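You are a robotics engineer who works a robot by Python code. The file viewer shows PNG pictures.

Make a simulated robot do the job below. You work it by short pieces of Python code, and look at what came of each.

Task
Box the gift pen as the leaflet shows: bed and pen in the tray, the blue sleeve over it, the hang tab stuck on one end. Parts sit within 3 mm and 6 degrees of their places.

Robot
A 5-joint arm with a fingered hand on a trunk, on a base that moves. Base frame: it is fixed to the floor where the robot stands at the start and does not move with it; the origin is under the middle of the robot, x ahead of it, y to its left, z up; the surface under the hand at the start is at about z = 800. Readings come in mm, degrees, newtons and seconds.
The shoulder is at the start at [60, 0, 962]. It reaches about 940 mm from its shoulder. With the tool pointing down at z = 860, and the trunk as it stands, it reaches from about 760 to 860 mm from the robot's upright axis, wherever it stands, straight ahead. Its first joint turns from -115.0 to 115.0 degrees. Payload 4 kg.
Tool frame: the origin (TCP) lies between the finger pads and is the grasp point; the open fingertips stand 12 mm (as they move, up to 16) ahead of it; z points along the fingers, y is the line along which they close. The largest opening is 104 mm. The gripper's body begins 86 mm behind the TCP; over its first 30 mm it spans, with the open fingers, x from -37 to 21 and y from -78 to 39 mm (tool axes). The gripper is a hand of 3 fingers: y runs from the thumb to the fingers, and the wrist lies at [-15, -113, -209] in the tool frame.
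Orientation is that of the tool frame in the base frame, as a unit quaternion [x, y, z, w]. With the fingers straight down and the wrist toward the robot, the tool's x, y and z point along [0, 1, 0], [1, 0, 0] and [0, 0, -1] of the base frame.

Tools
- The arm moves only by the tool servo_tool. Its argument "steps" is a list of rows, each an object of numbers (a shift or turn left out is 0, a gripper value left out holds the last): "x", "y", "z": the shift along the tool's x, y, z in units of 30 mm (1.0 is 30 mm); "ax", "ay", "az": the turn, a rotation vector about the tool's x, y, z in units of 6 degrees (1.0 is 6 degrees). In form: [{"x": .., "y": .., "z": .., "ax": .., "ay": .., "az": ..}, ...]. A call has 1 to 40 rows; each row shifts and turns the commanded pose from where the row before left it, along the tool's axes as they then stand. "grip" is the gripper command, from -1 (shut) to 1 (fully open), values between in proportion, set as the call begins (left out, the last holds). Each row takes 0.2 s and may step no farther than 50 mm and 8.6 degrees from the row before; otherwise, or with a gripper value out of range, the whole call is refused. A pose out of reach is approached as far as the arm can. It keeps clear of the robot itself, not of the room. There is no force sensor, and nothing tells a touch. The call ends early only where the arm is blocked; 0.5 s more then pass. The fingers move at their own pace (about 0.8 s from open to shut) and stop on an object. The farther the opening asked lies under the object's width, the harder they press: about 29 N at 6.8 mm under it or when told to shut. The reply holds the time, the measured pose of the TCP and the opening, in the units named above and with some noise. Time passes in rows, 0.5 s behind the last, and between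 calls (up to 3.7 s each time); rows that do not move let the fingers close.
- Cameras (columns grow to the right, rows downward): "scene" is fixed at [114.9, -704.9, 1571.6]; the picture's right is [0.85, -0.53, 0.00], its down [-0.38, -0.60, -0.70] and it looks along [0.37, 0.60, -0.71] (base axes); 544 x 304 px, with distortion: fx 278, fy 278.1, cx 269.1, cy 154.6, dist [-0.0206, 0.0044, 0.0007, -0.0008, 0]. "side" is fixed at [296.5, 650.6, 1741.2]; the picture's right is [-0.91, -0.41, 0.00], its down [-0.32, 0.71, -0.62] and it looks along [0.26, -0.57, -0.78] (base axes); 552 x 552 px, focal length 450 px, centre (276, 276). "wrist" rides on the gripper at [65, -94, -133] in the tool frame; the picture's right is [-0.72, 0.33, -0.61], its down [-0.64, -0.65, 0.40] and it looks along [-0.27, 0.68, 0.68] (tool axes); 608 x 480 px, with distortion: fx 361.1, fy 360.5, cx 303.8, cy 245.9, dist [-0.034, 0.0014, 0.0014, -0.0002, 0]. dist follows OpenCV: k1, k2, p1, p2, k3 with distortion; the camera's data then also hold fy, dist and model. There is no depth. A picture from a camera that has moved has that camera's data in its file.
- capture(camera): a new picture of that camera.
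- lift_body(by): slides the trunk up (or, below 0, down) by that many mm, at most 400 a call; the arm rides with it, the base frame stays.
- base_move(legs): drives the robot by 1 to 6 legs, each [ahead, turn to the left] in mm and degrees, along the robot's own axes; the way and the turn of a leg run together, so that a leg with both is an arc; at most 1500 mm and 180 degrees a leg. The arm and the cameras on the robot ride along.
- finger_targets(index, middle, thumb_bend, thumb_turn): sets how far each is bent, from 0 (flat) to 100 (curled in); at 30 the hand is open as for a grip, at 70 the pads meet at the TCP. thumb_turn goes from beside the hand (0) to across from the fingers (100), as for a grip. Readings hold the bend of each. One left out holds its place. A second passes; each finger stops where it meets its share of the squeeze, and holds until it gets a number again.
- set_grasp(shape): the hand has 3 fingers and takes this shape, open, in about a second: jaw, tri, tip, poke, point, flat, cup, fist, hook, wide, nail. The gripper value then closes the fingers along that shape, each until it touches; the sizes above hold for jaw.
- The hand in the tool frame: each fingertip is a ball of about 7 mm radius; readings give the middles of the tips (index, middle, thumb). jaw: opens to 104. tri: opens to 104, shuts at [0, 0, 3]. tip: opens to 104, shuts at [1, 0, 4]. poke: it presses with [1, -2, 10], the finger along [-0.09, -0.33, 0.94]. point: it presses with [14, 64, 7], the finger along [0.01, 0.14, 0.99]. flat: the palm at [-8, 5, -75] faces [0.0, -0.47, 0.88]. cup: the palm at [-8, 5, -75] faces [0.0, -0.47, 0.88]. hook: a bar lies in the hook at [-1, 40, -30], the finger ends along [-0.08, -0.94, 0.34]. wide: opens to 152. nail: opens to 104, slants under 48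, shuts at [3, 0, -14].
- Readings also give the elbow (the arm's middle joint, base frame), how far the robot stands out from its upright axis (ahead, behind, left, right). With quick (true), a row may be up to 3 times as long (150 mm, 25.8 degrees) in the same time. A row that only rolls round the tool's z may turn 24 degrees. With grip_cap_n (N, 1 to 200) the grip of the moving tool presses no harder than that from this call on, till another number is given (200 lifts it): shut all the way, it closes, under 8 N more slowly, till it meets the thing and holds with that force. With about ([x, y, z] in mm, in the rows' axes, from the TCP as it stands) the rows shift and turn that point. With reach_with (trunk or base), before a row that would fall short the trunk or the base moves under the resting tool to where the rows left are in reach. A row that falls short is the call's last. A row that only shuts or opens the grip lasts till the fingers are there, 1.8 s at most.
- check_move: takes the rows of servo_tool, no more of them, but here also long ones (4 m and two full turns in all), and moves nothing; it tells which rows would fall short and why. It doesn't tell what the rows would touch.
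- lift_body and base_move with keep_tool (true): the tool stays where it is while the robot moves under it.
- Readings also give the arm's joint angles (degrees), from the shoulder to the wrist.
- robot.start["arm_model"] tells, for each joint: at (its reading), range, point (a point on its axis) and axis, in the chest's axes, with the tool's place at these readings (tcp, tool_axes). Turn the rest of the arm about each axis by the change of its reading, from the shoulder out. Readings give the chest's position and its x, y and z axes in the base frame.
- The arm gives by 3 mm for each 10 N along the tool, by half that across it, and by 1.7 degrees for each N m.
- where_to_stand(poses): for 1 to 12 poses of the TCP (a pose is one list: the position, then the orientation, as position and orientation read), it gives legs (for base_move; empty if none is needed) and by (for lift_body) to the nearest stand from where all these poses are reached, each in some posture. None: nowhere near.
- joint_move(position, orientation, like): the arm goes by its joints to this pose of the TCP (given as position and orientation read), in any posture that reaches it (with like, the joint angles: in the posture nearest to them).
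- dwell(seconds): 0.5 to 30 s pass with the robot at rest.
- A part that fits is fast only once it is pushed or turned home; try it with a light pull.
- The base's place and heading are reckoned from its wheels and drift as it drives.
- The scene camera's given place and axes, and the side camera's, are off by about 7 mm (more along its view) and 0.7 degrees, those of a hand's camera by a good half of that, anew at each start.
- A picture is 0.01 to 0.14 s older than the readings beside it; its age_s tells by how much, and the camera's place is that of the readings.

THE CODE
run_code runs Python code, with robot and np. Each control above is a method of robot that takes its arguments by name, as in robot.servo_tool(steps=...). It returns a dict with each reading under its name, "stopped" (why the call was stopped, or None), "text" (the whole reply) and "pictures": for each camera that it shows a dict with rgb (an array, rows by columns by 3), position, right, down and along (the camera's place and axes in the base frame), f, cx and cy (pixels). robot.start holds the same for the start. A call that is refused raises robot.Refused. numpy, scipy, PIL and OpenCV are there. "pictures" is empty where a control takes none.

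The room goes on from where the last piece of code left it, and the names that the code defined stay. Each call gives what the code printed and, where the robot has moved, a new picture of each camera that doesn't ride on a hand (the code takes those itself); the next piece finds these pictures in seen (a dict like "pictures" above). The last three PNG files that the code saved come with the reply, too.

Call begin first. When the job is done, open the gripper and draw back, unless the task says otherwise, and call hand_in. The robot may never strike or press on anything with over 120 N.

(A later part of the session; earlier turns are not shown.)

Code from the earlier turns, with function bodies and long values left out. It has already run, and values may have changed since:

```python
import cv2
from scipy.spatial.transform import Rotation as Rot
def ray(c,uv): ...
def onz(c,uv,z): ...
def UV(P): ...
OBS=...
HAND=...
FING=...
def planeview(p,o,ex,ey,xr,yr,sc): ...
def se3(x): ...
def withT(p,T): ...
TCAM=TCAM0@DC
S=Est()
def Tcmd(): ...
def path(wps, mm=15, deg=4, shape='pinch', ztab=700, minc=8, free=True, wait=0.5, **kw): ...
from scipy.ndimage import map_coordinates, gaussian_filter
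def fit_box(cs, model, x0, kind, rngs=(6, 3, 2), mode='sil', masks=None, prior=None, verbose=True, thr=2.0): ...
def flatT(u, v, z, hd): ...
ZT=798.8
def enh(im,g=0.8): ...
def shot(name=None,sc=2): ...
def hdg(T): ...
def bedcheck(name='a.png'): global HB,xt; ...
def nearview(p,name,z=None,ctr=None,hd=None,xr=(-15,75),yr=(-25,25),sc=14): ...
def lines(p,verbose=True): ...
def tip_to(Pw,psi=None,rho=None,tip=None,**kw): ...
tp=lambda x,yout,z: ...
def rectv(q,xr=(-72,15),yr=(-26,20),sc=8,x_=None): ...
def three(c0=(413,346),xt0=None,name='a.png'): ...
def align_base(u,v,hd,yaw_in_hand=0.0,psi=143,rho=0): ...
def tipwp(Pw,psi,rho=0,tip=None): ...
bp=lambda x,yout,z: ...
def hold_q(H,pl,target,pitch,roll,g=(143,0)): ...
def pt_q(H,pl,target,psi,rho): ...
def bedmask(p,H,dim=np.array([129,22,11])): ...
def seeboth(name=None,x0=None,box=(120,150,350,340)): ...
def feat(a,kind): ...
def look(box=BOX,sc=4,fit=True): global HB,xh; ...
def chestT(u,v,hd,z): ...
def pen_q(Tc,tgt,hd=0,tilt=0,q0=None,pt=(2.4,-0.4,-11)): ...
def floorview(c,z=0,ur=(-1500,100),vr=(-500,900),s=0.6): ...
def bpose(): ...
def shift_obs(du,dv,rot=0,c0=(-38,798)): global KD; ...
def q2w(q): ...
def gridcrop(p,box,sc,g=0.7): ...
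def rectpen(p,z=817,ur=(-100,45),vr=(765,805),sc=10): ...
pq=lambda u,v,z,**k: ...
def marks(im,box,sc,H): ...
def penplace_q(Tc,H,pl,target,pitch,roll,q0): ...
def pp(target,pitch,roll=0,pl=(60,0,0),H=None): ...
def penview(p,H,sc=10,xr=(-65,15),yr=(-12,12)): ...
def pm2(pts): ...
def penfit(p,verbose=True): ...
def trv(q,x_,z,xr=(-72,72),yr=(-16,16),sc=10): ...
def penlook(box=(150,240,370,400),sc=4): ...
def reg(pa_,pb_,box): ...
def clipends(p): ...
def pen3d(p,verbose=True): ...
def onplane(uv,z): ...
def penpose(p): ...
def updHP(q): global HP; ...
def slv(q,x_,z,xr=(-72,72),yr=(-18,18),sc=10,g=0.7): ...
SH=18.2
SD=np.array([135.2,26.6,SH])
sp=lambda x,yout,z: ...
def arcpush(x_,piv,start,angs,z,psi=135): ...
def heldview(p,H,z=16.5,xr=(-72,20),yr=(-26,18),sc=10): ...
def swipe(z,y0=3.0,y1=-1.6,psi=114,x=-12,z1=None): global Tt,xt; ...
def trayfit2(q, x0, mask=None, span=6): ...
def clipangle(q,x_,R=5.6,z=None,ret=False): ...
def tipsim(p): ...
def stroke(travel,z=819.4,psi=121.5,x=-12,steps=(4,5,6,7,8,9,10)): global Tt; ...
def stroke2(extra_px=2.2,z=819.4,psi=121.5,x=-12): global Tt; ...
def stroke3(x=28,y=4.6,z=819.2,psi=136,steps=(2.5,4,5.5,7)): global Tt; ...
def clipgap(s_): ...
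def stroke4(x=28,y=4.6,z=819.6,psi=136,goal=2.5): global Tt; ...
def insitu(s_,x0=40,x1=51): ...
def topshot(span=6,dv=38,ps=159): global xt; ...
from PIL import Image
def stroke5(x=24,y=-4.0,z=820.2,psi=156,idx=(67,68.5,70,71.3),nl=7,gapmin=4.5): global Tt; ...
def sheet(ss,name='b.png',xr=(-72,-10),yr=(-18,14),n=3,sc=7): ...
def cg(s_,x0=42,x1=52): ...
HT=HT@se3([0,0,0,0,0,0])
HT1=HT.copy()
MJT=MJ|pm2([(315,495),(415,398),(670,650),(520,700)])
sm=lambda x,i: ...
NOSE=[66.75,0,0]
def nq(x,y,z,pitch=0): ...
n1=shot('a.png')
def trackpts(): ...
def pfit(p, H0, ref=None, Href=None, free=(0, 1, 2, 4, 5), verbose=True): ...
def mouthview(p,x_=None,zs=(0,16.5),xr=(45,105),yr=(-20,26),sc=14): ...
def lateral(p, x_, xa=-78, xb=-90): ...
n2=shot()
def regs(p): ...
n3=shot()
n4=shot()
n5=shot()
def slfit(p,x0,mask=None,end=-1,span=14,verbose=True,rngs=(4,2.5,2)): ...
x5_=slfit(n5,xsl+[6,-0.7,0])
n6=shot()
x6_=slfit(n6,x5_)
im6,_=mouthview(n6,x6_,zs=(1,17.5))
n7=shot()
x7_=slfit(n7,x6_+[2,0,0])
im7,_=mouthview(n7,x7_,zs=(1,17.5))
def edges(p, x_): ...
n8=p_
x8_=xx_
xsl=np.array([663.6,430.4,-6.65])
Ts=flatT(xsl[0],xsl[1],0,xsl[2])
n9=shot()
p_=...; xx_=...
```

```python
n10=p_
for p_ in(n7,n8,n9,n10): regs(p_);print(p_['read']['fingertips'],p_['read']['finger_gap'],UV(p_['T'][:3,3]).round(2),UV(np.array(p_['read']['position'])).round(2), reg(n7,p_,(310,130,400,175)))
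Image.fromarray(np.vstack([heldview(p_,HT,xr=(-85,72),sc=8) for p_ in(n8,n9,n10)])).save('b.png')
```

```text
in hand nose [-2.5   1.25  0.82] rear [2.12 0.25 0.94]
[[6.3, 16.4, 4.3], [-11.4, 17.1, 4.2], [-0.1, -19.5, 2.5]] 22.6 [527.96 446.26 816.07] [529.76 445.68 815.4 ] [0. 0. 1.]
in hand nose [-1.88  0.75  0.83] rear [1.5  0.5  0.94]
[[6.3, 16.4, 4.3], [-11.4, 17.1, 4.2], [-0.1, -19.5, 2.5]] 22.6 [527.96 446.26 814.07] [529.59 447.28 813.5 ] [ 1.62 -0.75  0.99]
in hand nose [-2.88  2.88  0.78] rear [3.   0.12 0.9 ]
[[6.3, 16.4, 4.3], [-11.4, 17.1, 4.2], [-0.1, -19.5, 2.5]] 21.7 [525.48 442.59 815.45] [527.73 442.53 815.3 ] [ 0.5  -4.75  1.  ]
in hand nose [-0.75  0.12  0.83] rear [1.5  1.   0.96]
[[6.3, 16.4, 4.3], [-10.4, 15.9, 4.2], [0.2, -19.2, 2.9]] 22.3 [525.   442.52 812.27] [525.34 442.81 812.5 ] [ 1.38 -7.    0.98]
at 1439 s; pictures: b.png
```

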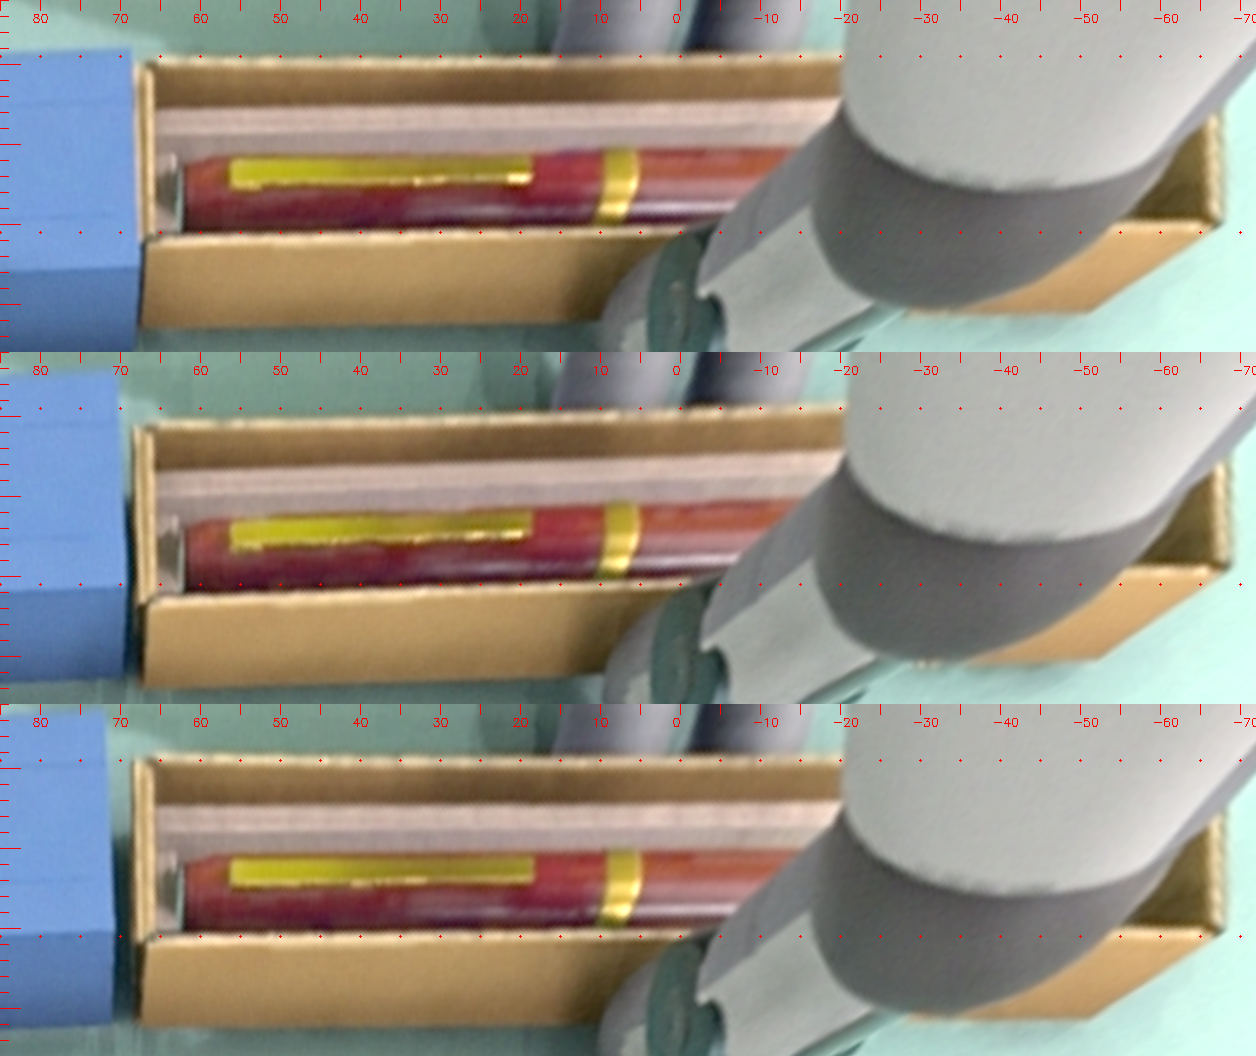

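```python
yc=0.0;xx_=xsl.copy()
path([nq(-71.5,-2.0,1.0),nq(-71,yc,1.0)],mm=0.7,shape='jaw',free=False,wait=0)
for it in range(5):
    path([nq(-70.5+0.25*it,yc,0.9)],mm=0.5,shape='jaw',free=False);p_=shot();xx_=slfit(p_,xx_,span=4,verbose=False);e_=edges(p_,xx_);print(round(yc,2),xx_.round(2),e_);regs(p_)
    if abs(e_[0]-1.95)<0.35: break
    yc+=0.75*(1.95-e_[0])
x_s=-70.5+0.25*it
Image.fromarray(mouthview(p_,xx_,zs=(0,16.5))[0]).save('b.png')
```

```text
0.0 [663.85 431.41  -6.65] (np.float64(0.36), np.float64(1.3), np.float64(-13.42))
in hand nose [-3.    1.88  0.81] rear [2.38 0.62 0.95]
1.19 [664.13 432.33  -6.47] (np.float64(1.23), np.float64(1.2), np.float64(-13.51))
in hand nose [-2.5  1.5  0.8] rear [2.   0.88 0.96]
1.73 [664.44 431.04  -6.61] (np.float64(0.89), np.float64(-0.0), np.float64(-13.42))
in hand nose [-3.38  4.12  0.79] rear [ 3.62 -0.5   0.8 ]
2.53 [664.01 430.85  -6.59] (np.float64(3.79), np.float64(1.2), np.float64(-13.47))
in hand nose [-1.12  2.12  0.83] rear [1.38 0.75 0.93]
1.15 [663.67 430.63  -6.66] (np.float64(2.5), np.float64(1.3), np.float64(-13.38))
in hand nose [-1.12  2.12  0.83] rear [1.38 0.75 0.93]
at 1447 s; pictures: scene, side, b.png
```

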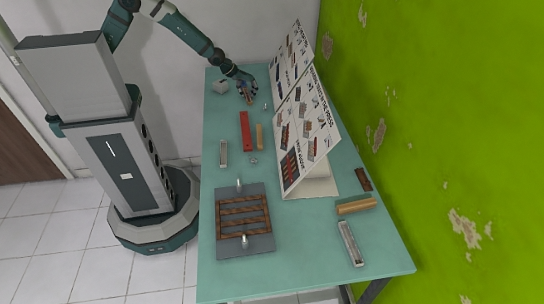

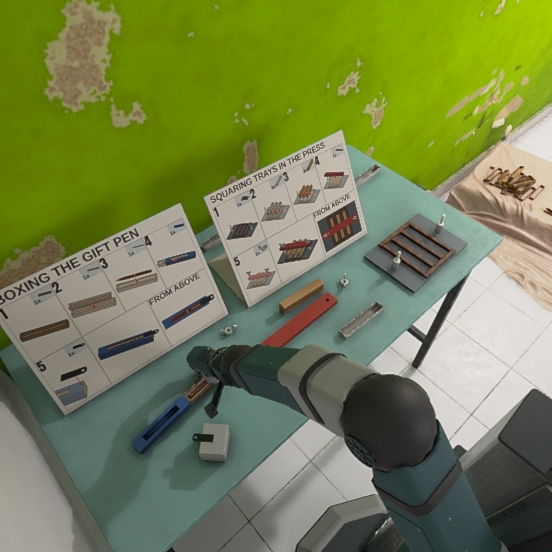

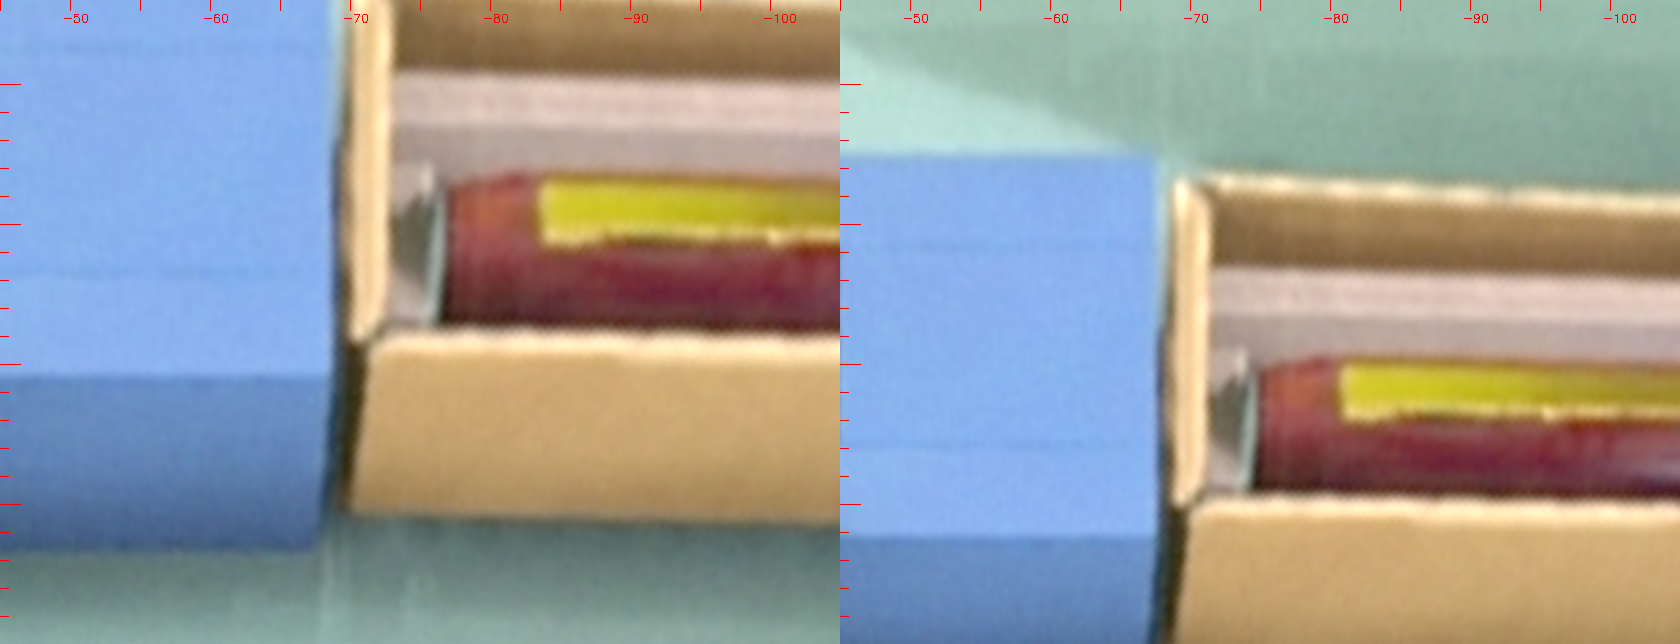

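```python
path([nq(-68.5,0.75,0.9),nq(-60.5,0.6,2.2)],mm=0.5,shape='jaw',free=False);p_=shot();xx_=slfit(p_,xx_+[3,0,0],span=10);print(edges(p_,xx_));regs(p_)
Image.fromarray(mouthview(p_,xx_,zs=(0,16.5))[0]).save('b.png')
```

```text
sleeve [671.2  429.43  -6.6 ]
(np.float64(3.09), np.float64(0.5), np.float64(-13.36))
in hand nose [-1.38  2.    0.85] rear [1.38 0.75 0.93]
at 1452 s; pictures: scene, side, b.png
```

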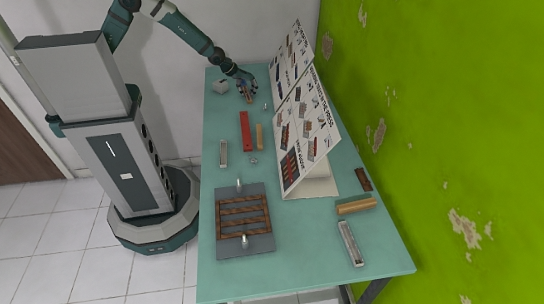

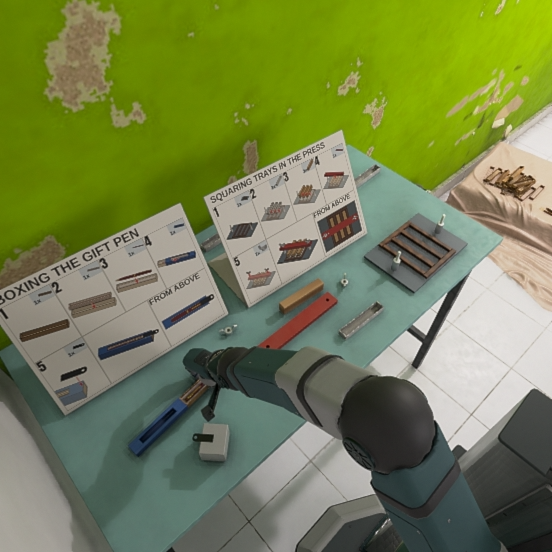

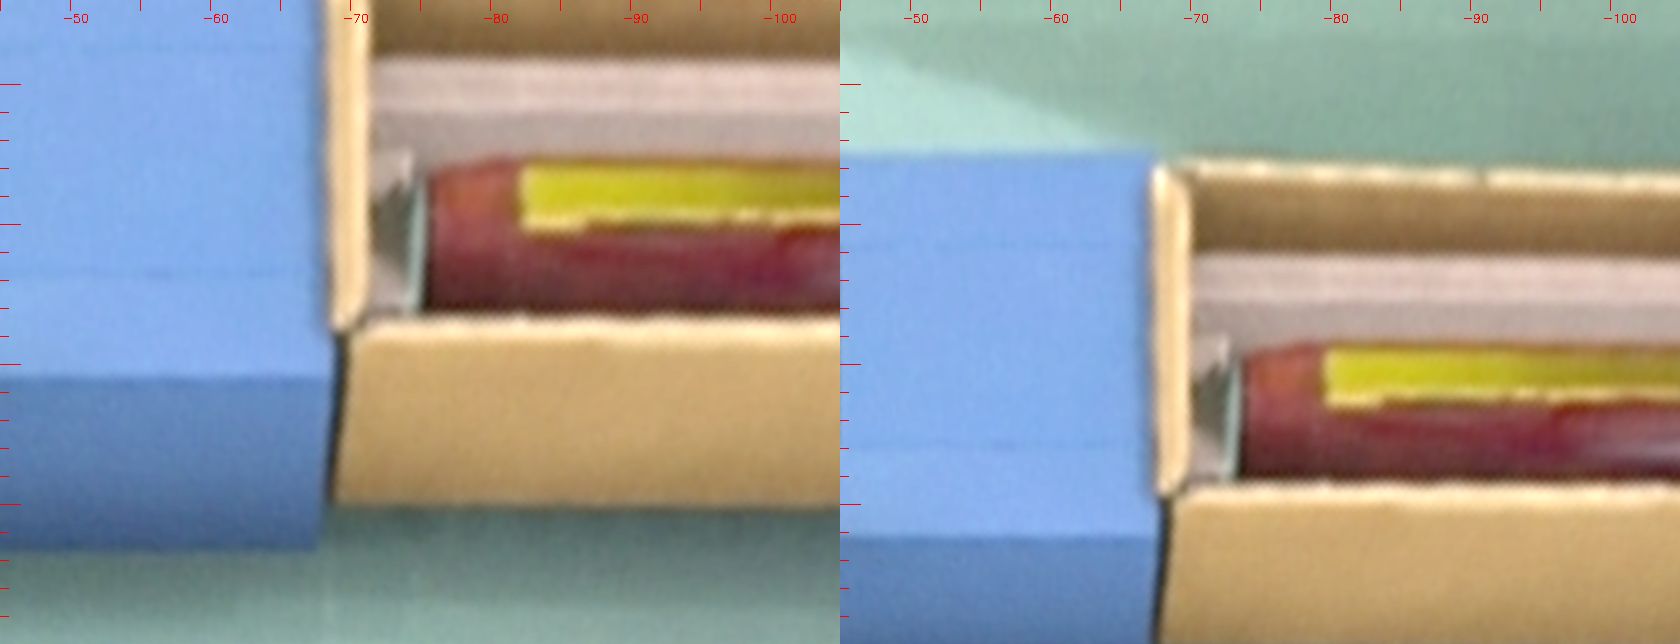

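```python
n11=p_;x11_=xx_.copy()
def wallprof(p,H=None,verbose=True):
    H=HT if H is None else H
    T=H@se3([0,0,16.5,0,0,0]);c=withT(p,TCAM);sc=20;im=planeview(c,T[:3,3],-T[:3,0],-T[:3,1],(-62,-20),(-28,17),sc).astype(float);ys=17-np.arange(im.shape[0])/sc
    X=[];R=[]
    for i in range(0,im.shape[1]-60,60):
        f=im[:,i:i+60].mean(1);Rr=gaussian_filter(f[:,0]+f[:,1],3);rb=gaussian_filter(np.log((f[:,0]+5)/(f[:,1]+5)),3)
        def pk(g,lo,hi,fr=0.5):
            m=(ys>lo)&(ys<hi);k=np.argmax(np.where(m,g,-1e9));w=np.clip(g-fr*g[k],0,None)*(np.abs(ys-ys[k])<1.0);return w@ys/w.sum()
        yb=pk(-np.gradient(rb),-27,-18);yn=pk(np.gradient(Rr),yb+9,yb+14);yf=pk(-np.gradient(Rr),yn+19,yn+24)
        X.append(62-(i+30)/sc);R.append([yb,yn,yf])
    X=np.array(X);R=np.array(R);a=[np.polyfit(X-40,R[:,j],1) for j in range(3)];v=np.array([k[1] for k in a])
    if verbose: print('bottom %.2f near %.2f far %.2f | wall %.2f width %.2f | slope %.2f'%(v[0],v[1],v[2],v[1]-v[0],v[2]-v[1],np.degrees(np.mean([k[0] for k in a]))))
    return v
for nm_ in('k1','k2','m0','n0','n1','n2','n3','n4','n5','n7','n8','n9','n10','n11'):
    print(nm_,end=' ');wallprof(globals()[nm_])
# sensitivity
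for d in([0,0,0,1,0,0],[0,0,1,0,0,0],[0,-1,0,0,0,0]):
    D=np.eye(4);D[:3,:3]=Rot.from_rotvec(np.radians(d[3:])).as_matrix();D[:3,3]=d[:3];C=se3([0,0,12,0,0,0]);H=HT@C@D@np.linalg.inv(C);cam=np.linalg.inv(HT)@TCAM[:,3]
    def app(P,H):
        Q=np.linalg.inv(HT)@H@np.r_[P,1];t=(16.5-cam[2])/(Q[2]-cam[2]);return -(cam[1]+t*(Q[1]-cam[1]))
    v=np.array([app(P,H)-app(P,HT) for P in([40,11.75,0],[40,10.3,16.5],[40,-10.3,16.5])]);print(d,v.round(2),'wall',(v[1]-v[0]).round(2),'width',(v[2]-v[1]).round(2))
```

```text
k1 bottom -22.09 near -10.39 far 10.49 | wall 11.71 width 20.88 | slope 0.26
k2 bottom -22.85 near -11.05 far 9.82 | wall 11.79 width 20.87 | slope -0.59
m0 bottom -23.30 near -11.44 far 9.36 | wall 11.86 width 20.80 | slope -1.56
n0 bottom -24.50 near -12.90 far 7.70 | wall 11.60 width 20.60 | slope -3.16
n1 bottom -23.94 near -12.47 far 8.13 | wall 11.47 width 20.60 | slope -2.41
n2 bottom -21.97 near -10.13 far 10.52 | wall 11.85 width 20.65 | slope 0.36
n3 bottom -22.73 near -10.47 far 9.90 | wall 12.27 width 20.36 | slope -0.71
n4 bottom -22.75 near -11.03 far 9.71 | wall 11.73 width 20.73 | slope 0.25
n5 bottom -22.90 near -10.89 far 9.56 | wall 12.01 width 20.45 | slope -0.73
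n7 bottom -23.13 near -11.24 far 9.24 | wall 11.90 width 20.48 | slope -0.96
n8 bottom -22.83 near -10.99 far 9.56 | wall 11.85 width 20.55 | slope -0.61
n9 bottom -23.57 near -11.71 far 8.57 | wall 11.86 width 20.28 | slope -1.51
n10 bottom -22.47 near -10.59 far 10.24 | wall 11.88 width 20.83 | slope -0.04
n11 bottom -23.23 near -11.25 far 9.46 | wall 11.97 width 20.71 | slope -0.72
[0, 0, 0, 1, 0, 0] [-0.07  0.21 -0.08] wall 0.28 width -0.3
[0, 0, 1, 0, 0, 0] [0.57 0.74 0.91] wall 0.17 width 0.17
[0, -1, 0, 0, 0, 0] [0.88 1.   1.  ] wall 0.12 width 0.0
at 1452 s; pictures: none, as the robot has not moved
```

```python
def nq(x,y,z,pitch=0,roll=-0.9): return hold_q(HT1,NOSE,sp(x,y,ZT+z),pitch,roll,g=(141,-8))[0]
path([nq(-61.5,0.5,2.4)],mm=0.5,deg=0.4,shape='jaw',free=False);p_=shot();xx_=slfit(p_,xx_,span=4);print(edges(p_,xx_));wallprof(p_)
outs=[]
for x,z in((-58,1.8),(-55.5,1.2),(-53,0.6),(-50.5,0.0)):
    path([nq(x,0.4,z)],mm=0.4,shape='jaw',free=False);p_=shot();xo=xx_;xx_=slfit(p_,xx_+[1.2,0,0],span=5);print(x,z,edges(p_,xx_),'moved',(xx_-xo).round(1));wallprof(p_);outs.append(mouthview(p_,xx_,zs=(16.5,),xr=(50,90),yr=(-26,18),sc=10)[0])
Image.fromarray(np.hstack(outs)).save('b.png')
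```

```text
sleeve [671.65 430.97  -5.98]
(np.float64(4.82), np.float64(2.0), np.float64(-13.45))
bottom -22.03 near -10.06 far 10.98 | wall 11.97 width 21.04 | slope 1.17
sleeve [674.17 429.24  -6.52]
-58 1.8 (np.float64(2.85), np.float64(0.4), np.float64(-13.4)) moved [ 2.5 -1.7 -0.5]
bottom -23.02 near -11.55 far 9.54 | wall 11.47 width 21.09 | slope -0.32
sleeve [676.45 429.9   -6.71]
-55.5 1.2 (np.float64(1.88), np.float64(0.4), np.float64(-13.39)) moved [ 2.3  0.7 -0.2]
bottom -22.57 near -10.89 far 9.89 | wall 11.68 width 20.77 | slope -0.37
sleeve [677.39 430.09  -6.37]
-53 0.6 (np.float64(1.97), np.float64(0.2), np.float64(-13.42)) moved [0.9 0.2 0.3]
bottom -22.41 near -10.45 far 10.22 | wall 11.96 width 20.68 | slope -0.20
sleeve [679.13 428.51  -6.87]
-50.5 0.0 (np.float64(1.83), np.float64(-0.2), np.float64(-13.39)) moved [ 1.7 -1.6 -0.5]
bottom -22.57 near -10.63 far 10.01 | wall 11.94 width 20.64 | slope -0.72
at 1462 s; pictures: scene, side, b.png
```

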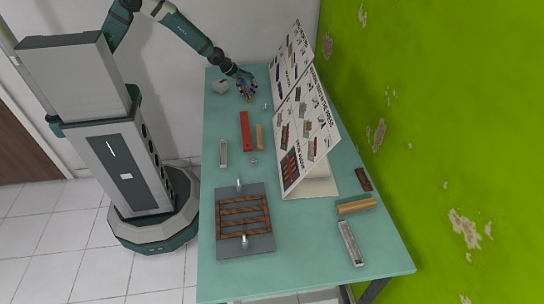

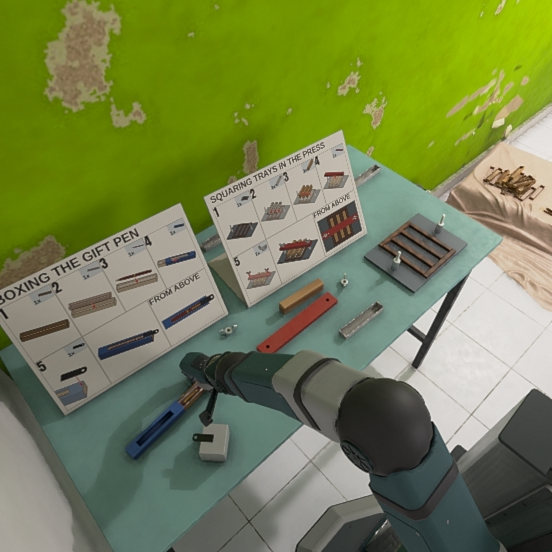

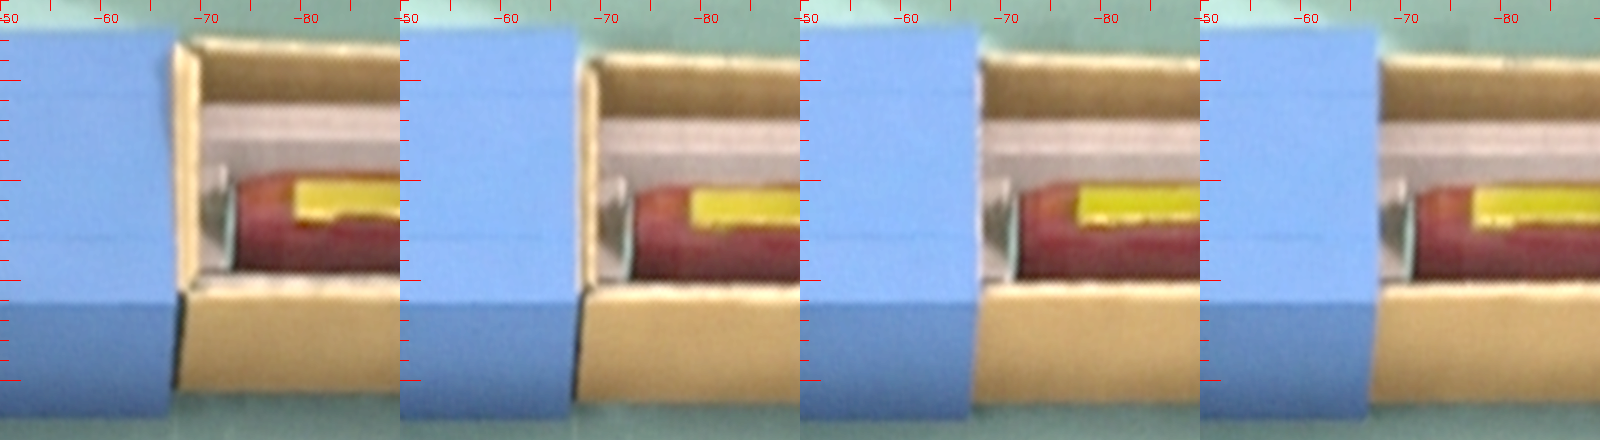

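```python
def depth(p,x_):
    T=np.linalg.inv(flatT(x_[0],x_[1],ZT,x_[2]))@p['T']@HT1;return round((T@np.r_[NOSE,1])[0]+67.6+0.8,1)
print(depth(p_,xx_))
outs=[]
path([nq(-50.5,0.4,1.0)],mm=0.4,shape='jaw',free=False,wait=0)
for x,z in((-47,1.1),(-43,1.2),(-38,1.2),(-32,1.2)):
    path([nq(x,0.4,z)],mm=0.6,shape='jaw',free=False);p_=shot();xo=xx_;xx_=slfit(p_,xx_+[1.5,0,0],span=6);print(x,z,edges(p_,xx_),'moved',(xx_-xo).round(1),'depth',depth(p_,xx_));outs.append(mouthview(p_,xx_,zs=(16.5,),xr=(40,80),yr=(-26,18),sc=10)[0])
Image.fromarray(np.hstack(outs)).save('b.png')
```

```text
2.3
sleeve [682.39 428.85  -6.63]
-47 1.1 (np.float64(1.91), np.float64(-0.9), np.float64(-13.43)) moved [3.3 0.3 0.2] depth 2.6
sleeve [684.81 428.82  -6.64]
-43 1.2 (np.float64(2.39), np.float64(-0.6), np.float64(-13.37)) moved [ 2.4 -0.  -0. ] depth 4.2
sleeve [687.19 427.94  -7.33]
-38 1.2 (np.float64(2.3), np.float64(-0.4), np.float64(-13.42)) moved [ 2.4 -0.9 -0.7] depth 6.7
sleeve [692.43 428.42  -7.27]
-32 1.2 (np.float64(2.12), np.float64(-0.7), np.float64(-13.82)) moved [5.2 0.5 0.1] depth 7.5
at 1473 s; pictures: scene, side, b.png
```

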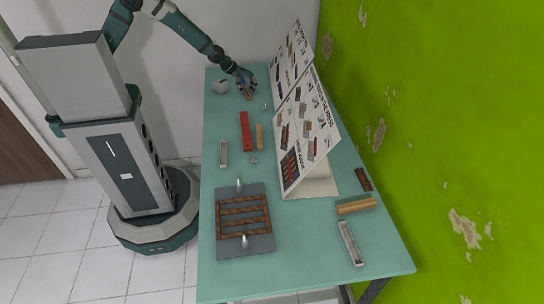

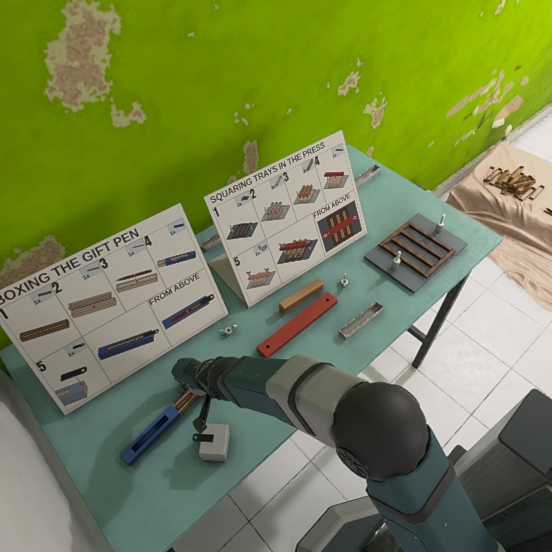

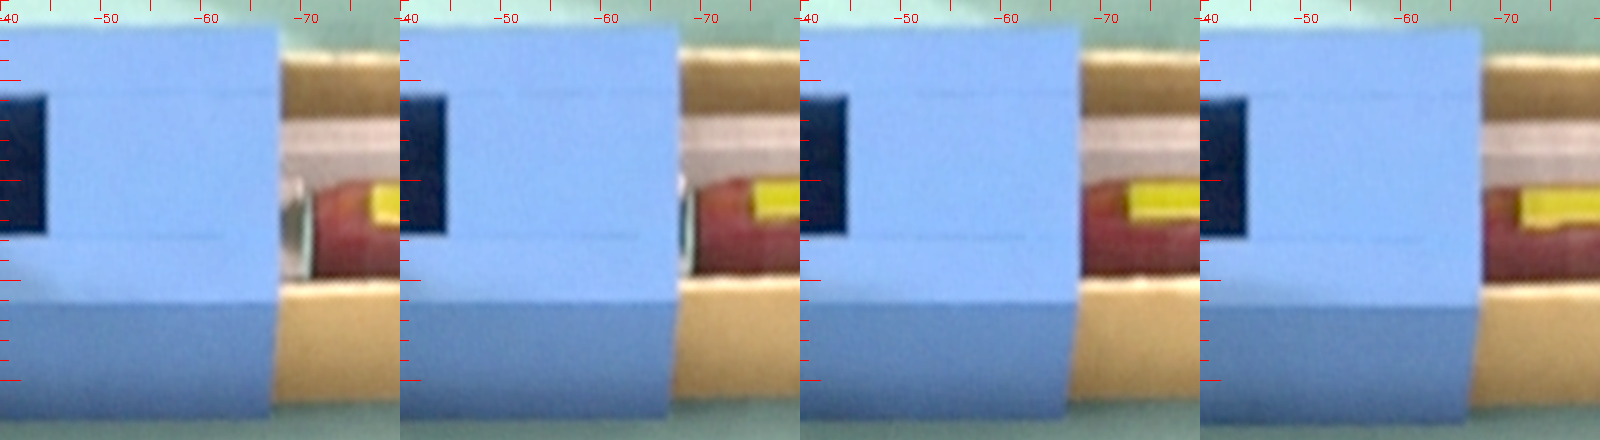

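```python
n12=p_;x12_=xx_.copy()
sc_=seen['scene'];sd=seen['side']
Image.fromarray(gridcrop(sc_,(130,40,330,190),6,0.9)).save('a.png')
Image.fromarray(gridcrop(sd,(0,330,200,552),5,0.9)).save('b.png')
Image.fromarray(enh(Image.fromarray(n12['rgb']).resize((1216,960),Image.LANCZOS))).save('c.png')
for k,v in OBS.items(): U=UV(v);print(k,U.min(0).round(),U.max(0).round())
```

```text
l2 [-86. 515. 810.] [ 340.  685. 1080.]
l1 [362. 548. 800.] [ 812.  730. 1082.]
wallb [-900.  855.  700.] [ 900.  855. 1600.]
walll [ 870. -300.  700.] [ 870.  860. 1600.]
press [-235.  275.  800.] [ 40. 465. 880.]
at 1473 s; pictures: a.png, b.png, c.png
```

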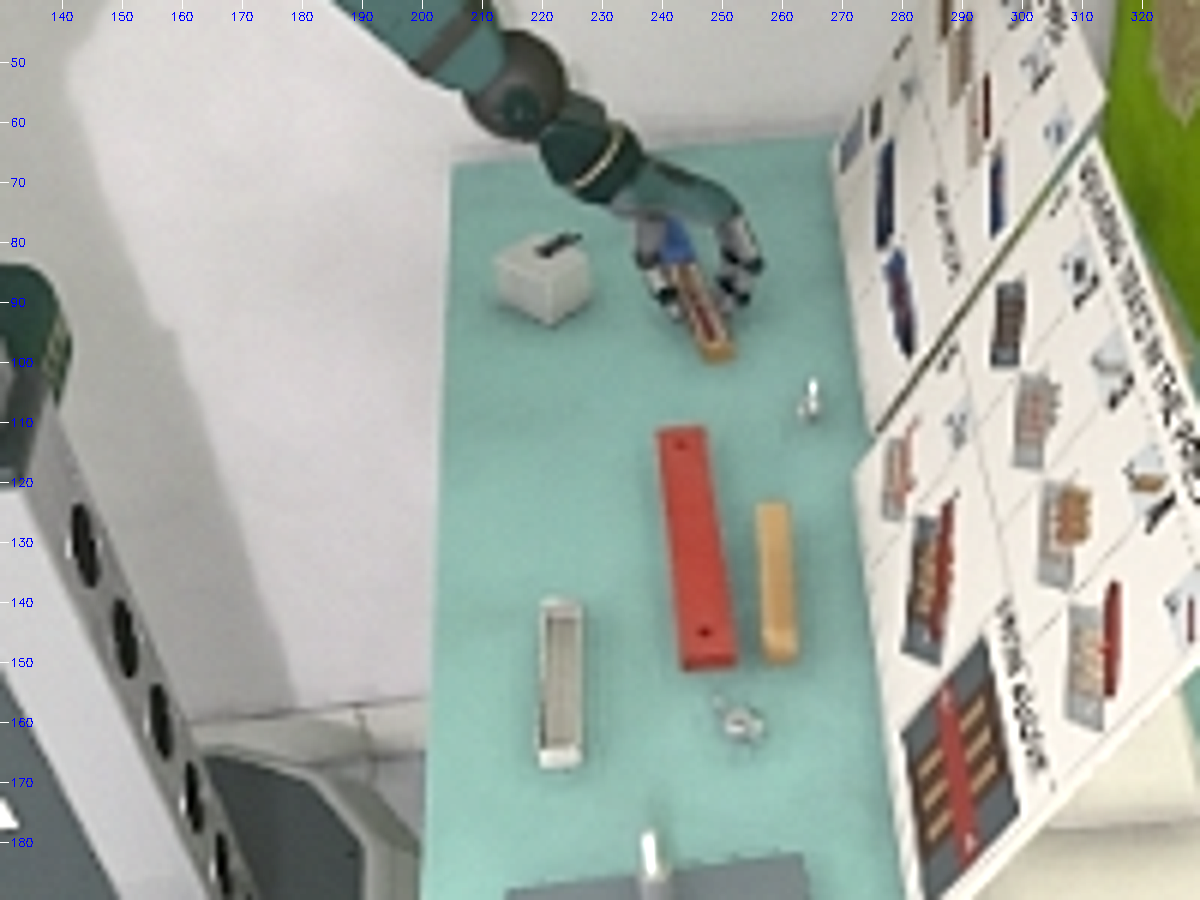

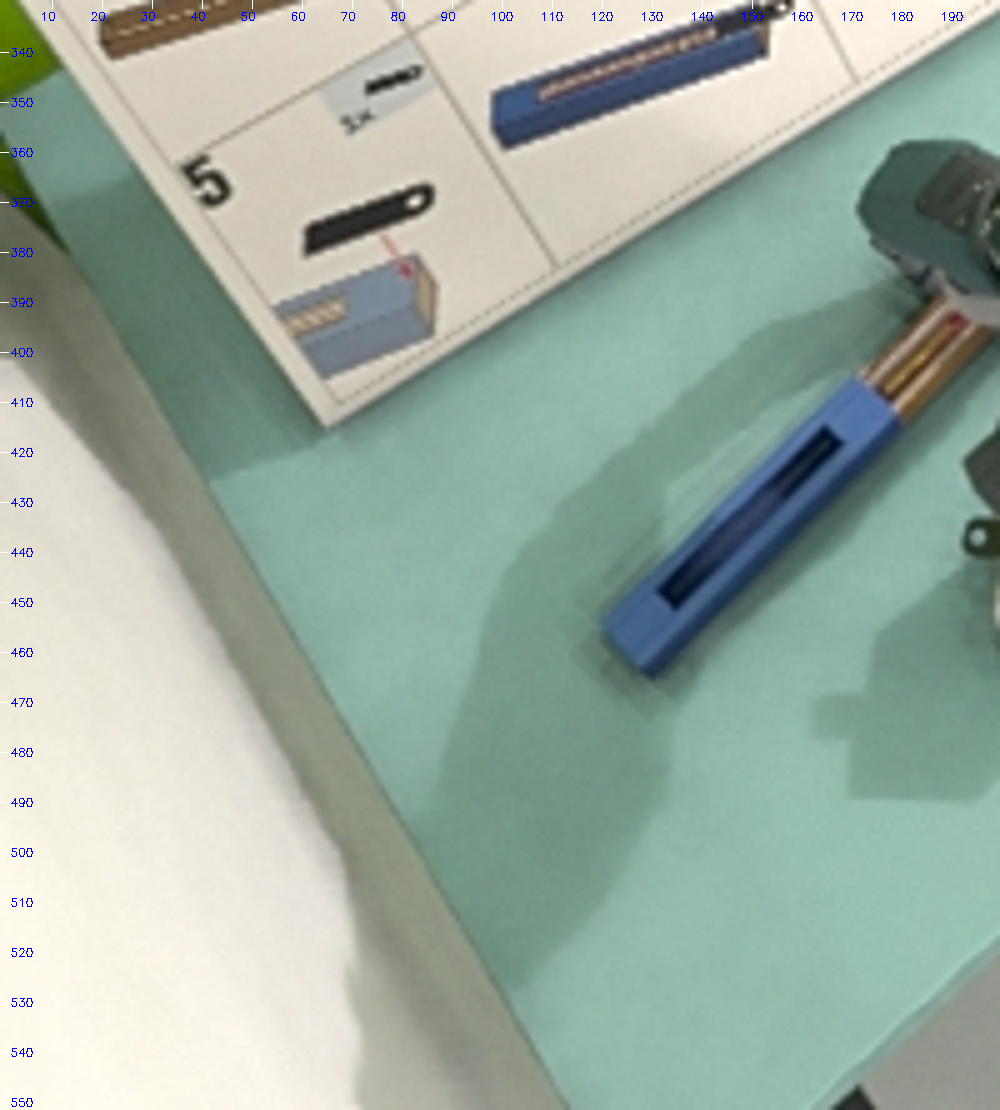

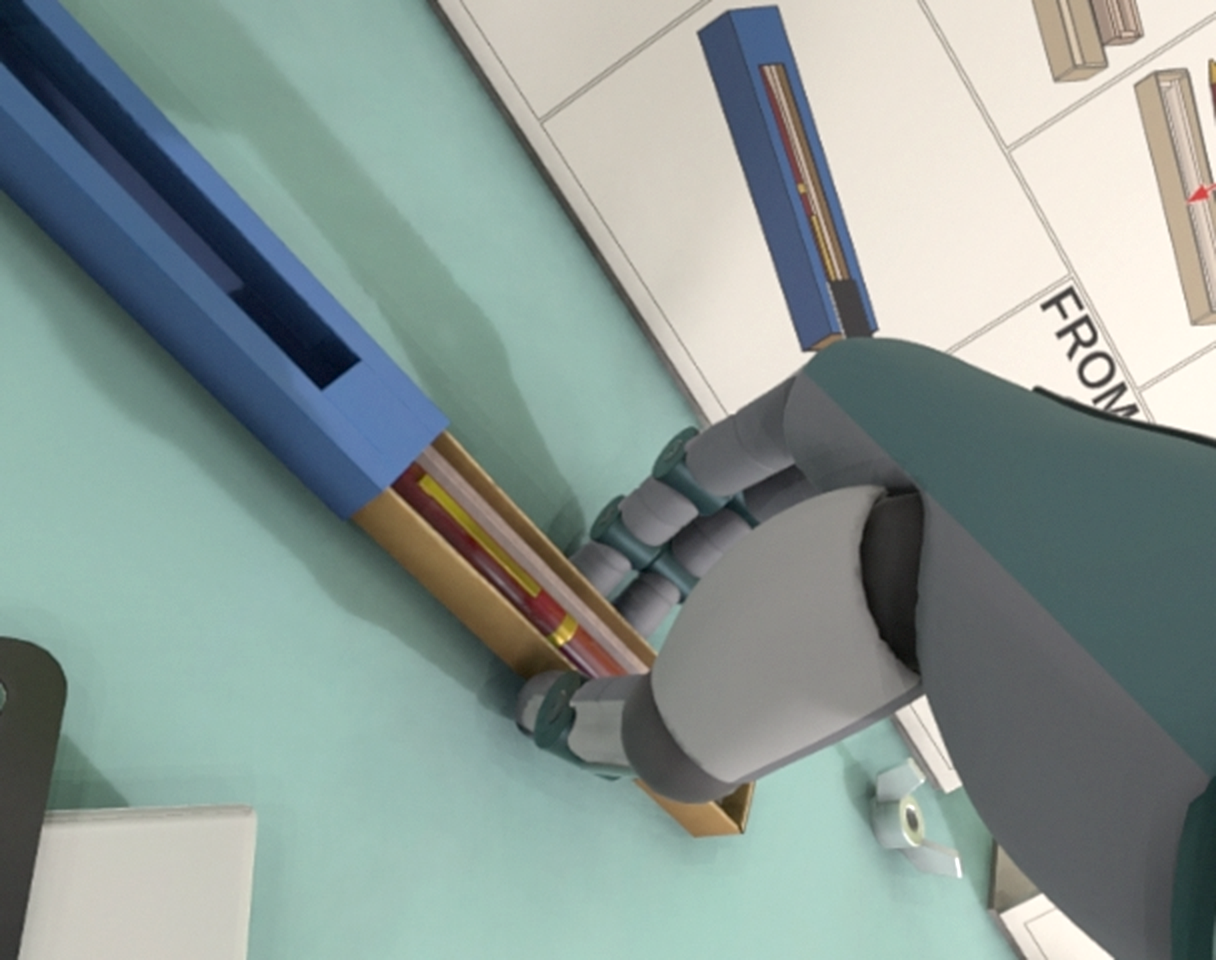

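```python
print('table edge side',UV(onz(sd,[[10,372],[43,428],[113,550]],ZT)).round())
print('table edge scene',UV(onz(sc_,[[205,67],[240,64],[268,62.5]],ZT)).round())
print('floor junction scene',UV(onz(sc_,[[186,166],[200,164.3]],0)).round())
print('sleeve far end side',UV(onz(sd,[[120,455],[129,463]],ZT+SH)).round())
for uv in([0,368],[13,380]):
    d=UV(ray(sd,[uv])[0]);o=UV(np.array(sd['position']));t=(860-o[1])/d[1];print('corner',(o+t*d).round())
print(HAND,FING['jaw'])
```

```text
table edge side [[855. 766. 799.]
 [854. 591. 799.]
 [854. 295. 799.]]
table edge scene [[908. 242. 799.]
 [914. 443. 799.]
 [908. 606. 799.]]
floor junction scene [[912. -30.   0.]
 [914.  76.   0.]]
sleeve far end side [[760. 426. 817.]
 [754. 400. 817.]]
corner [881. 860. 716.]
corner [880. 860. 646.]
[((-15, -113, -209), 62), ((-15, -80, -165), 50), ((-10, -50, -130), 45), ((-5, -20, -100), 42), ((0, 10, -75), 35), ((65, -94, -133), 32), ((35, -85, -150), 20)] [((0, 40, -55), 25), ((0, 55, -25), 22), ((0, 59, 0), 18), ((0, -40, -55), 24), ((0, -55, -20), 14), ((0, -60, 2), 10)]
at 1473 s; pictures: none, as the robot has not moved
```

```python
outs=[]
for x,z in((-27,0.85),(-22,0.85),(-17,0.7)):
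    path([nq(x,0.0,z)],mm=0.8,shape='jaw',free=False);p_=shot();xo=xx_;xx_=slfit(p_,xx_+[2,0,0],span=6);print(x,z,edges(p_,xx_),'moved',(xx_-xo).round(1),'depth',depth(p_,xx_));wallprof(p_);outs.append(mouthview(p_,xx_,zs=(16.5,),xr=(35,85),yr=(-26,18),sc=10)[0])
Image.fromarray(np.hstack(outs)).save('b.png')
```

```text
sleeve [696.96 426.76  -7.96]
-27 0.85 (np.float64(2.1), np.float64(-0.8), np.float64(-13.96)) moved [ 4.5 -1.7 -0.7] depth 7.9
bottom -22.08 near -10.13 far 10.63 | wall 11.96 width 20.76 | slope -0.29
sleeve [701.62 423.93  -8.76]
-22 0.85 (np.float64(2.19), np.float64(-0.9), np.float64(-13.36)) moved [ 4.7 -2.8 -0.8] depth 7.9
bottom -22.49 near -10.64 far 10.07 | wall 11.85 width 20.70 | slope -0.72
sleeve [706.33 423.08  -9.2 ]
-17 0.7 (np.float64(2.14), np.float64(-1.1), np.float64(-13.33)) moved [ 4.7 -0.8 -0.4] depth 8.1
bottom -22.25 near -10.40 far 10.37 | wall 11.85 width 20.77 | slope -0.77
at 1479 s; pictures: scene, side, b.png
```

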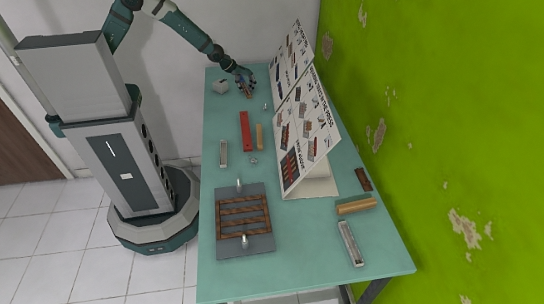

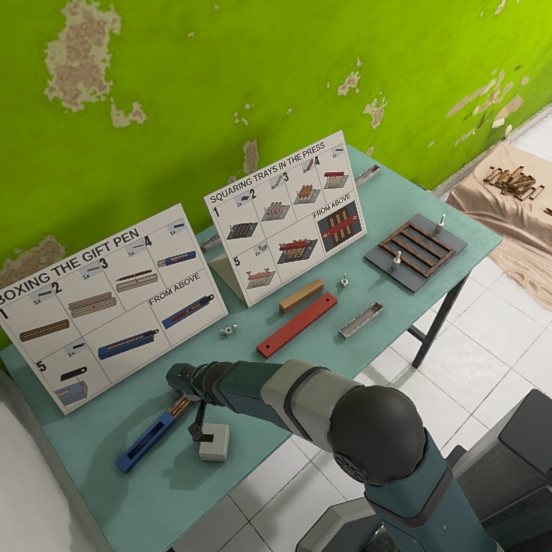

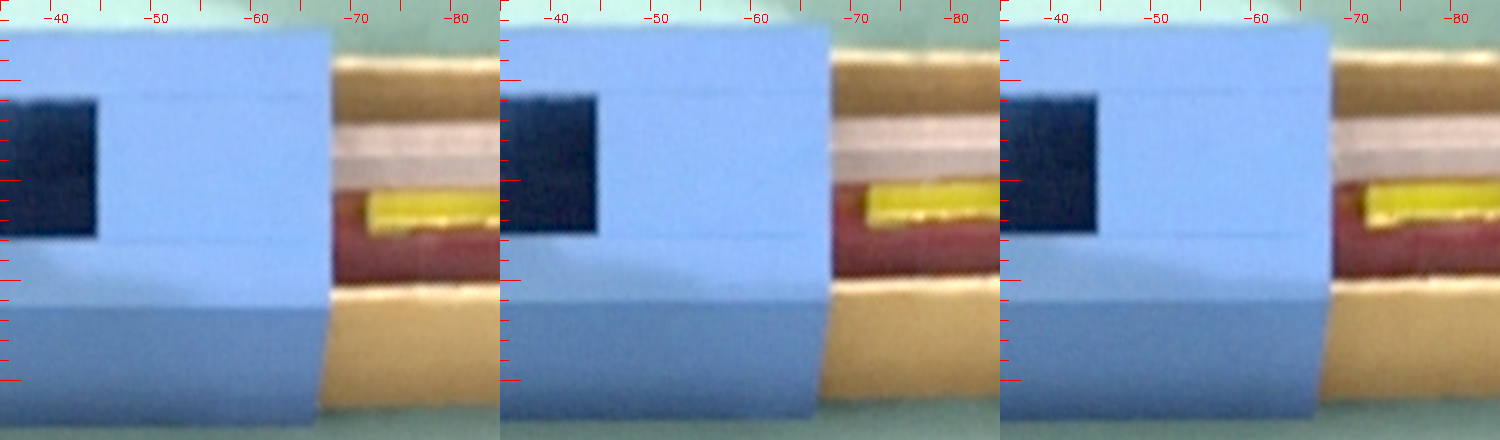

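```python
n13=p_;x13_=xx_.copy()
def sl5(p,x0):
    T0=flatT(x0[0],x0[1],ZT,x0[2])
    def mod(x,i):
        D=np.eye(4);D[:3,:3]=Rot.from_rotvec(np.radians([0,x[3],x[2]])).as_matrix();D[:3,3]=[0,x[0],x[1]];C=se3([-67.6,0,0,0,0,0]);return SD,T0@C@D@np.linalg.inv(C)
    return fit_box([p],mod,[0,0,0,0],'bg',rngs=(2.5,2),masks=[MJT],verbose=False)
lst=[('n4',n4,slfit(n4,[649,435,-7],verbose=False)),('n5',n5,x5_),('n7',n7,x7_),('n8',n8,x8_),('n9',n9,slfit(n9,xsl,verbose=False)),('n11',n11,x11_),('n12',n12,x12_),('n13',n13,x13_)]
for nm_,p0_,x0_ in lst: print(nm_,'y,z(mouth),yaw,pitch(far end down)',sl5(p0_,x0_).round(2))
Image.fromarray(np.vstack([slv(p0_,x0_,ZT,xr=(-40,140),yr=(-24,4),sc=8,g=1.0) for nm_,p0_,x0_ in lst[3:]])).save('b.png')
```

```text
n4 y,z(mouth),yaw,pitch(far end down) [ 0.95  1.56  0.82 -0.58]
n5 y,z(mouth),yaw,pitch(far end down) [1.34 2.31 0.36 0.12]
n7 y,z(mouth),yaw,pitch(far end down) [0.92 1.42 0.14 0.06]
n8 y,z(mouth),yaw,pitch(far end down) [ 0.91  1.32 -0.06  0.26]
n9 y,z(mouth),yaw,pitch(far end down) [ 0.79  1.13  0.63 -0.6 ]
n11 y,z(mouth),yaw,pitch(far end down) [ 0.79  1.19 -0.07  0.26]
n12 y,z(mouth),yaw,pitch(far end down) [ 1.9   2.22  0.33 -0.23]
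n13 y,z(mouth),yaw,pitch(far end down) [1.56 2.41 0.09 0.36]
at 1479 s; pictures: b.png
```

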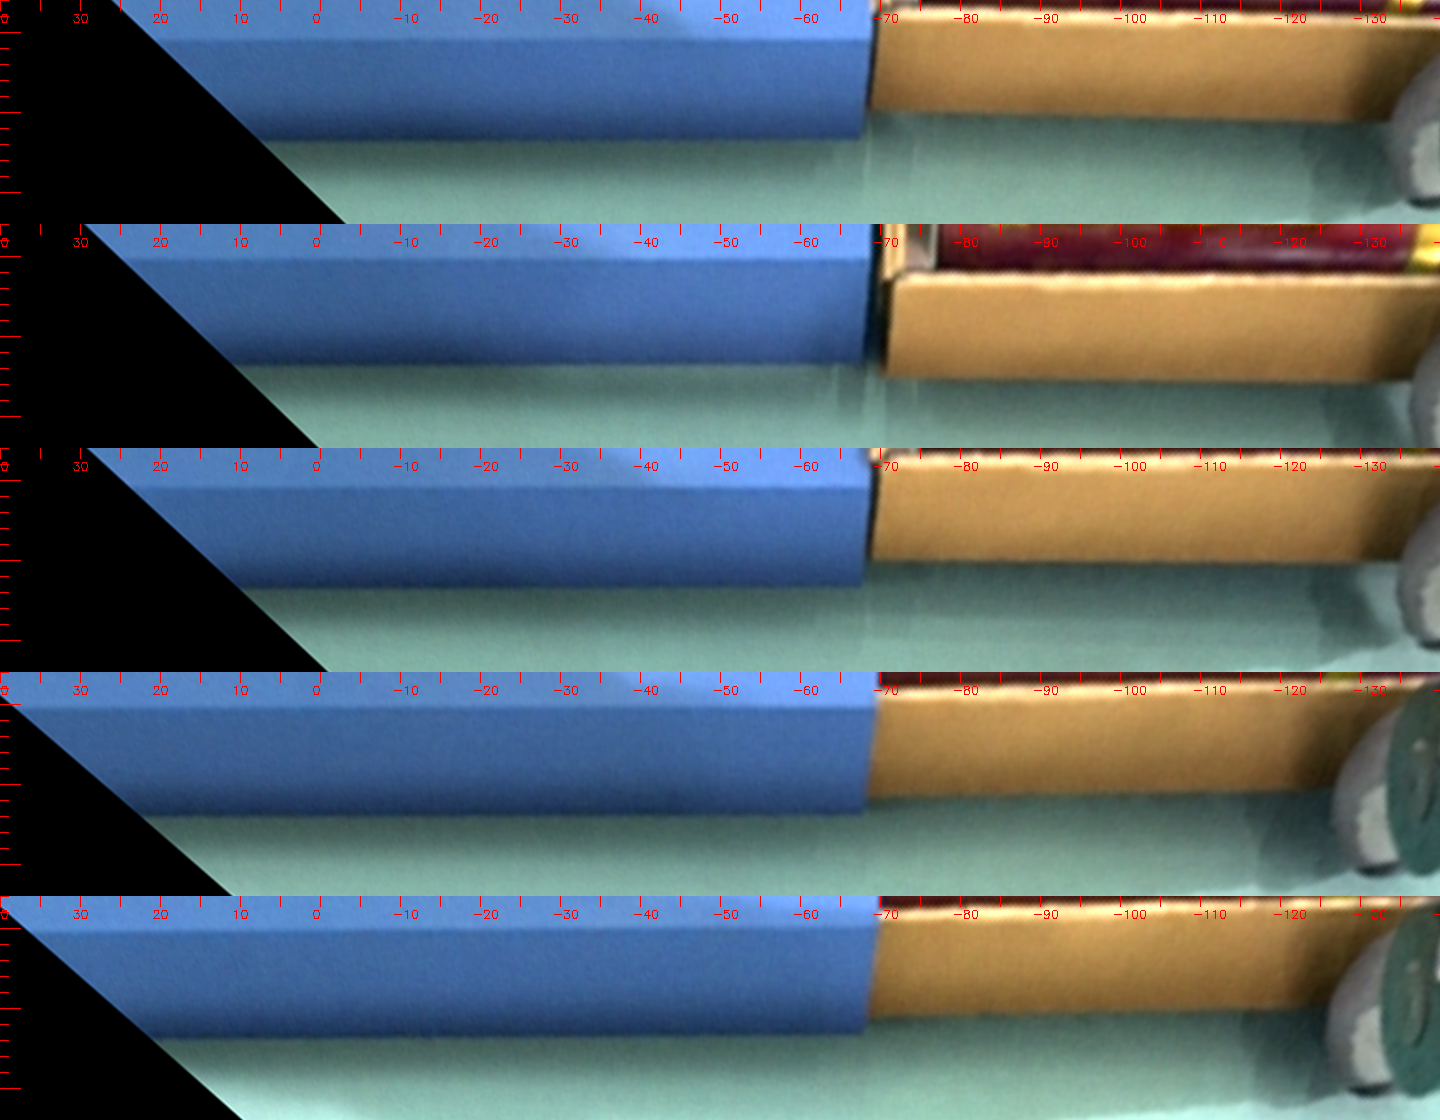

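```python
path([nq(-17,0.0,4.7)],mm=1,shape='jaw',free=False);n14=shot()
for bx in((150,185,200,230),(40,110,90,160),(10,20,60,70)): print(bx,reg(n13,n14,bx))
regs(n14)
path([nq(-17,0.0,0.0)],mm=1,shape='jaw',free=False);n15=shot()
for bx in((150,185,200,230),(40,110,90,160),(10,20,60,70)): print(bx,reg(n13,n15,bx))
regs(n15)
def inhand_sl(p): 
    T=HT@se3([127,0,17,0,0,0]);c=withT(p,TCAM);im=enh(planeview(c,T[:3,3],-T[:3,0],-T[:3,1],(-50,110),(-32,22),8),0.8).copy()
    for y in range(-30,21,10): cv2.line(im,(0,int((22-y)*8)),(im.shape[1],int((22-y)*8)),(255,0,0),1)
    return im
Image.fromarray(np.vstack([inhand_sl(p_) for p_ in(n13,n14,n15)])).save('b.png')
```

```text
(150, 185, 200, 230) [-2.75  2.12  1.  ]
(40, 110, 90, 160) [0.12 6.   0.99]
(10, 20, 60, 70) [-7.  0.  1.]
in hand nose [2.5  6.   0.69] rear [ 2.88 -1.12  0.94]
(150, 185, 200, 230) [1.88 0.38 1.  ]
(40, 110, 90, 160) [1.   0.   0.99]
(10, 20, 60, 70) [ 0.12 -0.25  1.  ]
in hand nose [5.75 6.25 0.67] rear [ 2.25 -1.    0.95]
at 1483 s; pictures: scene, side, b.png
```

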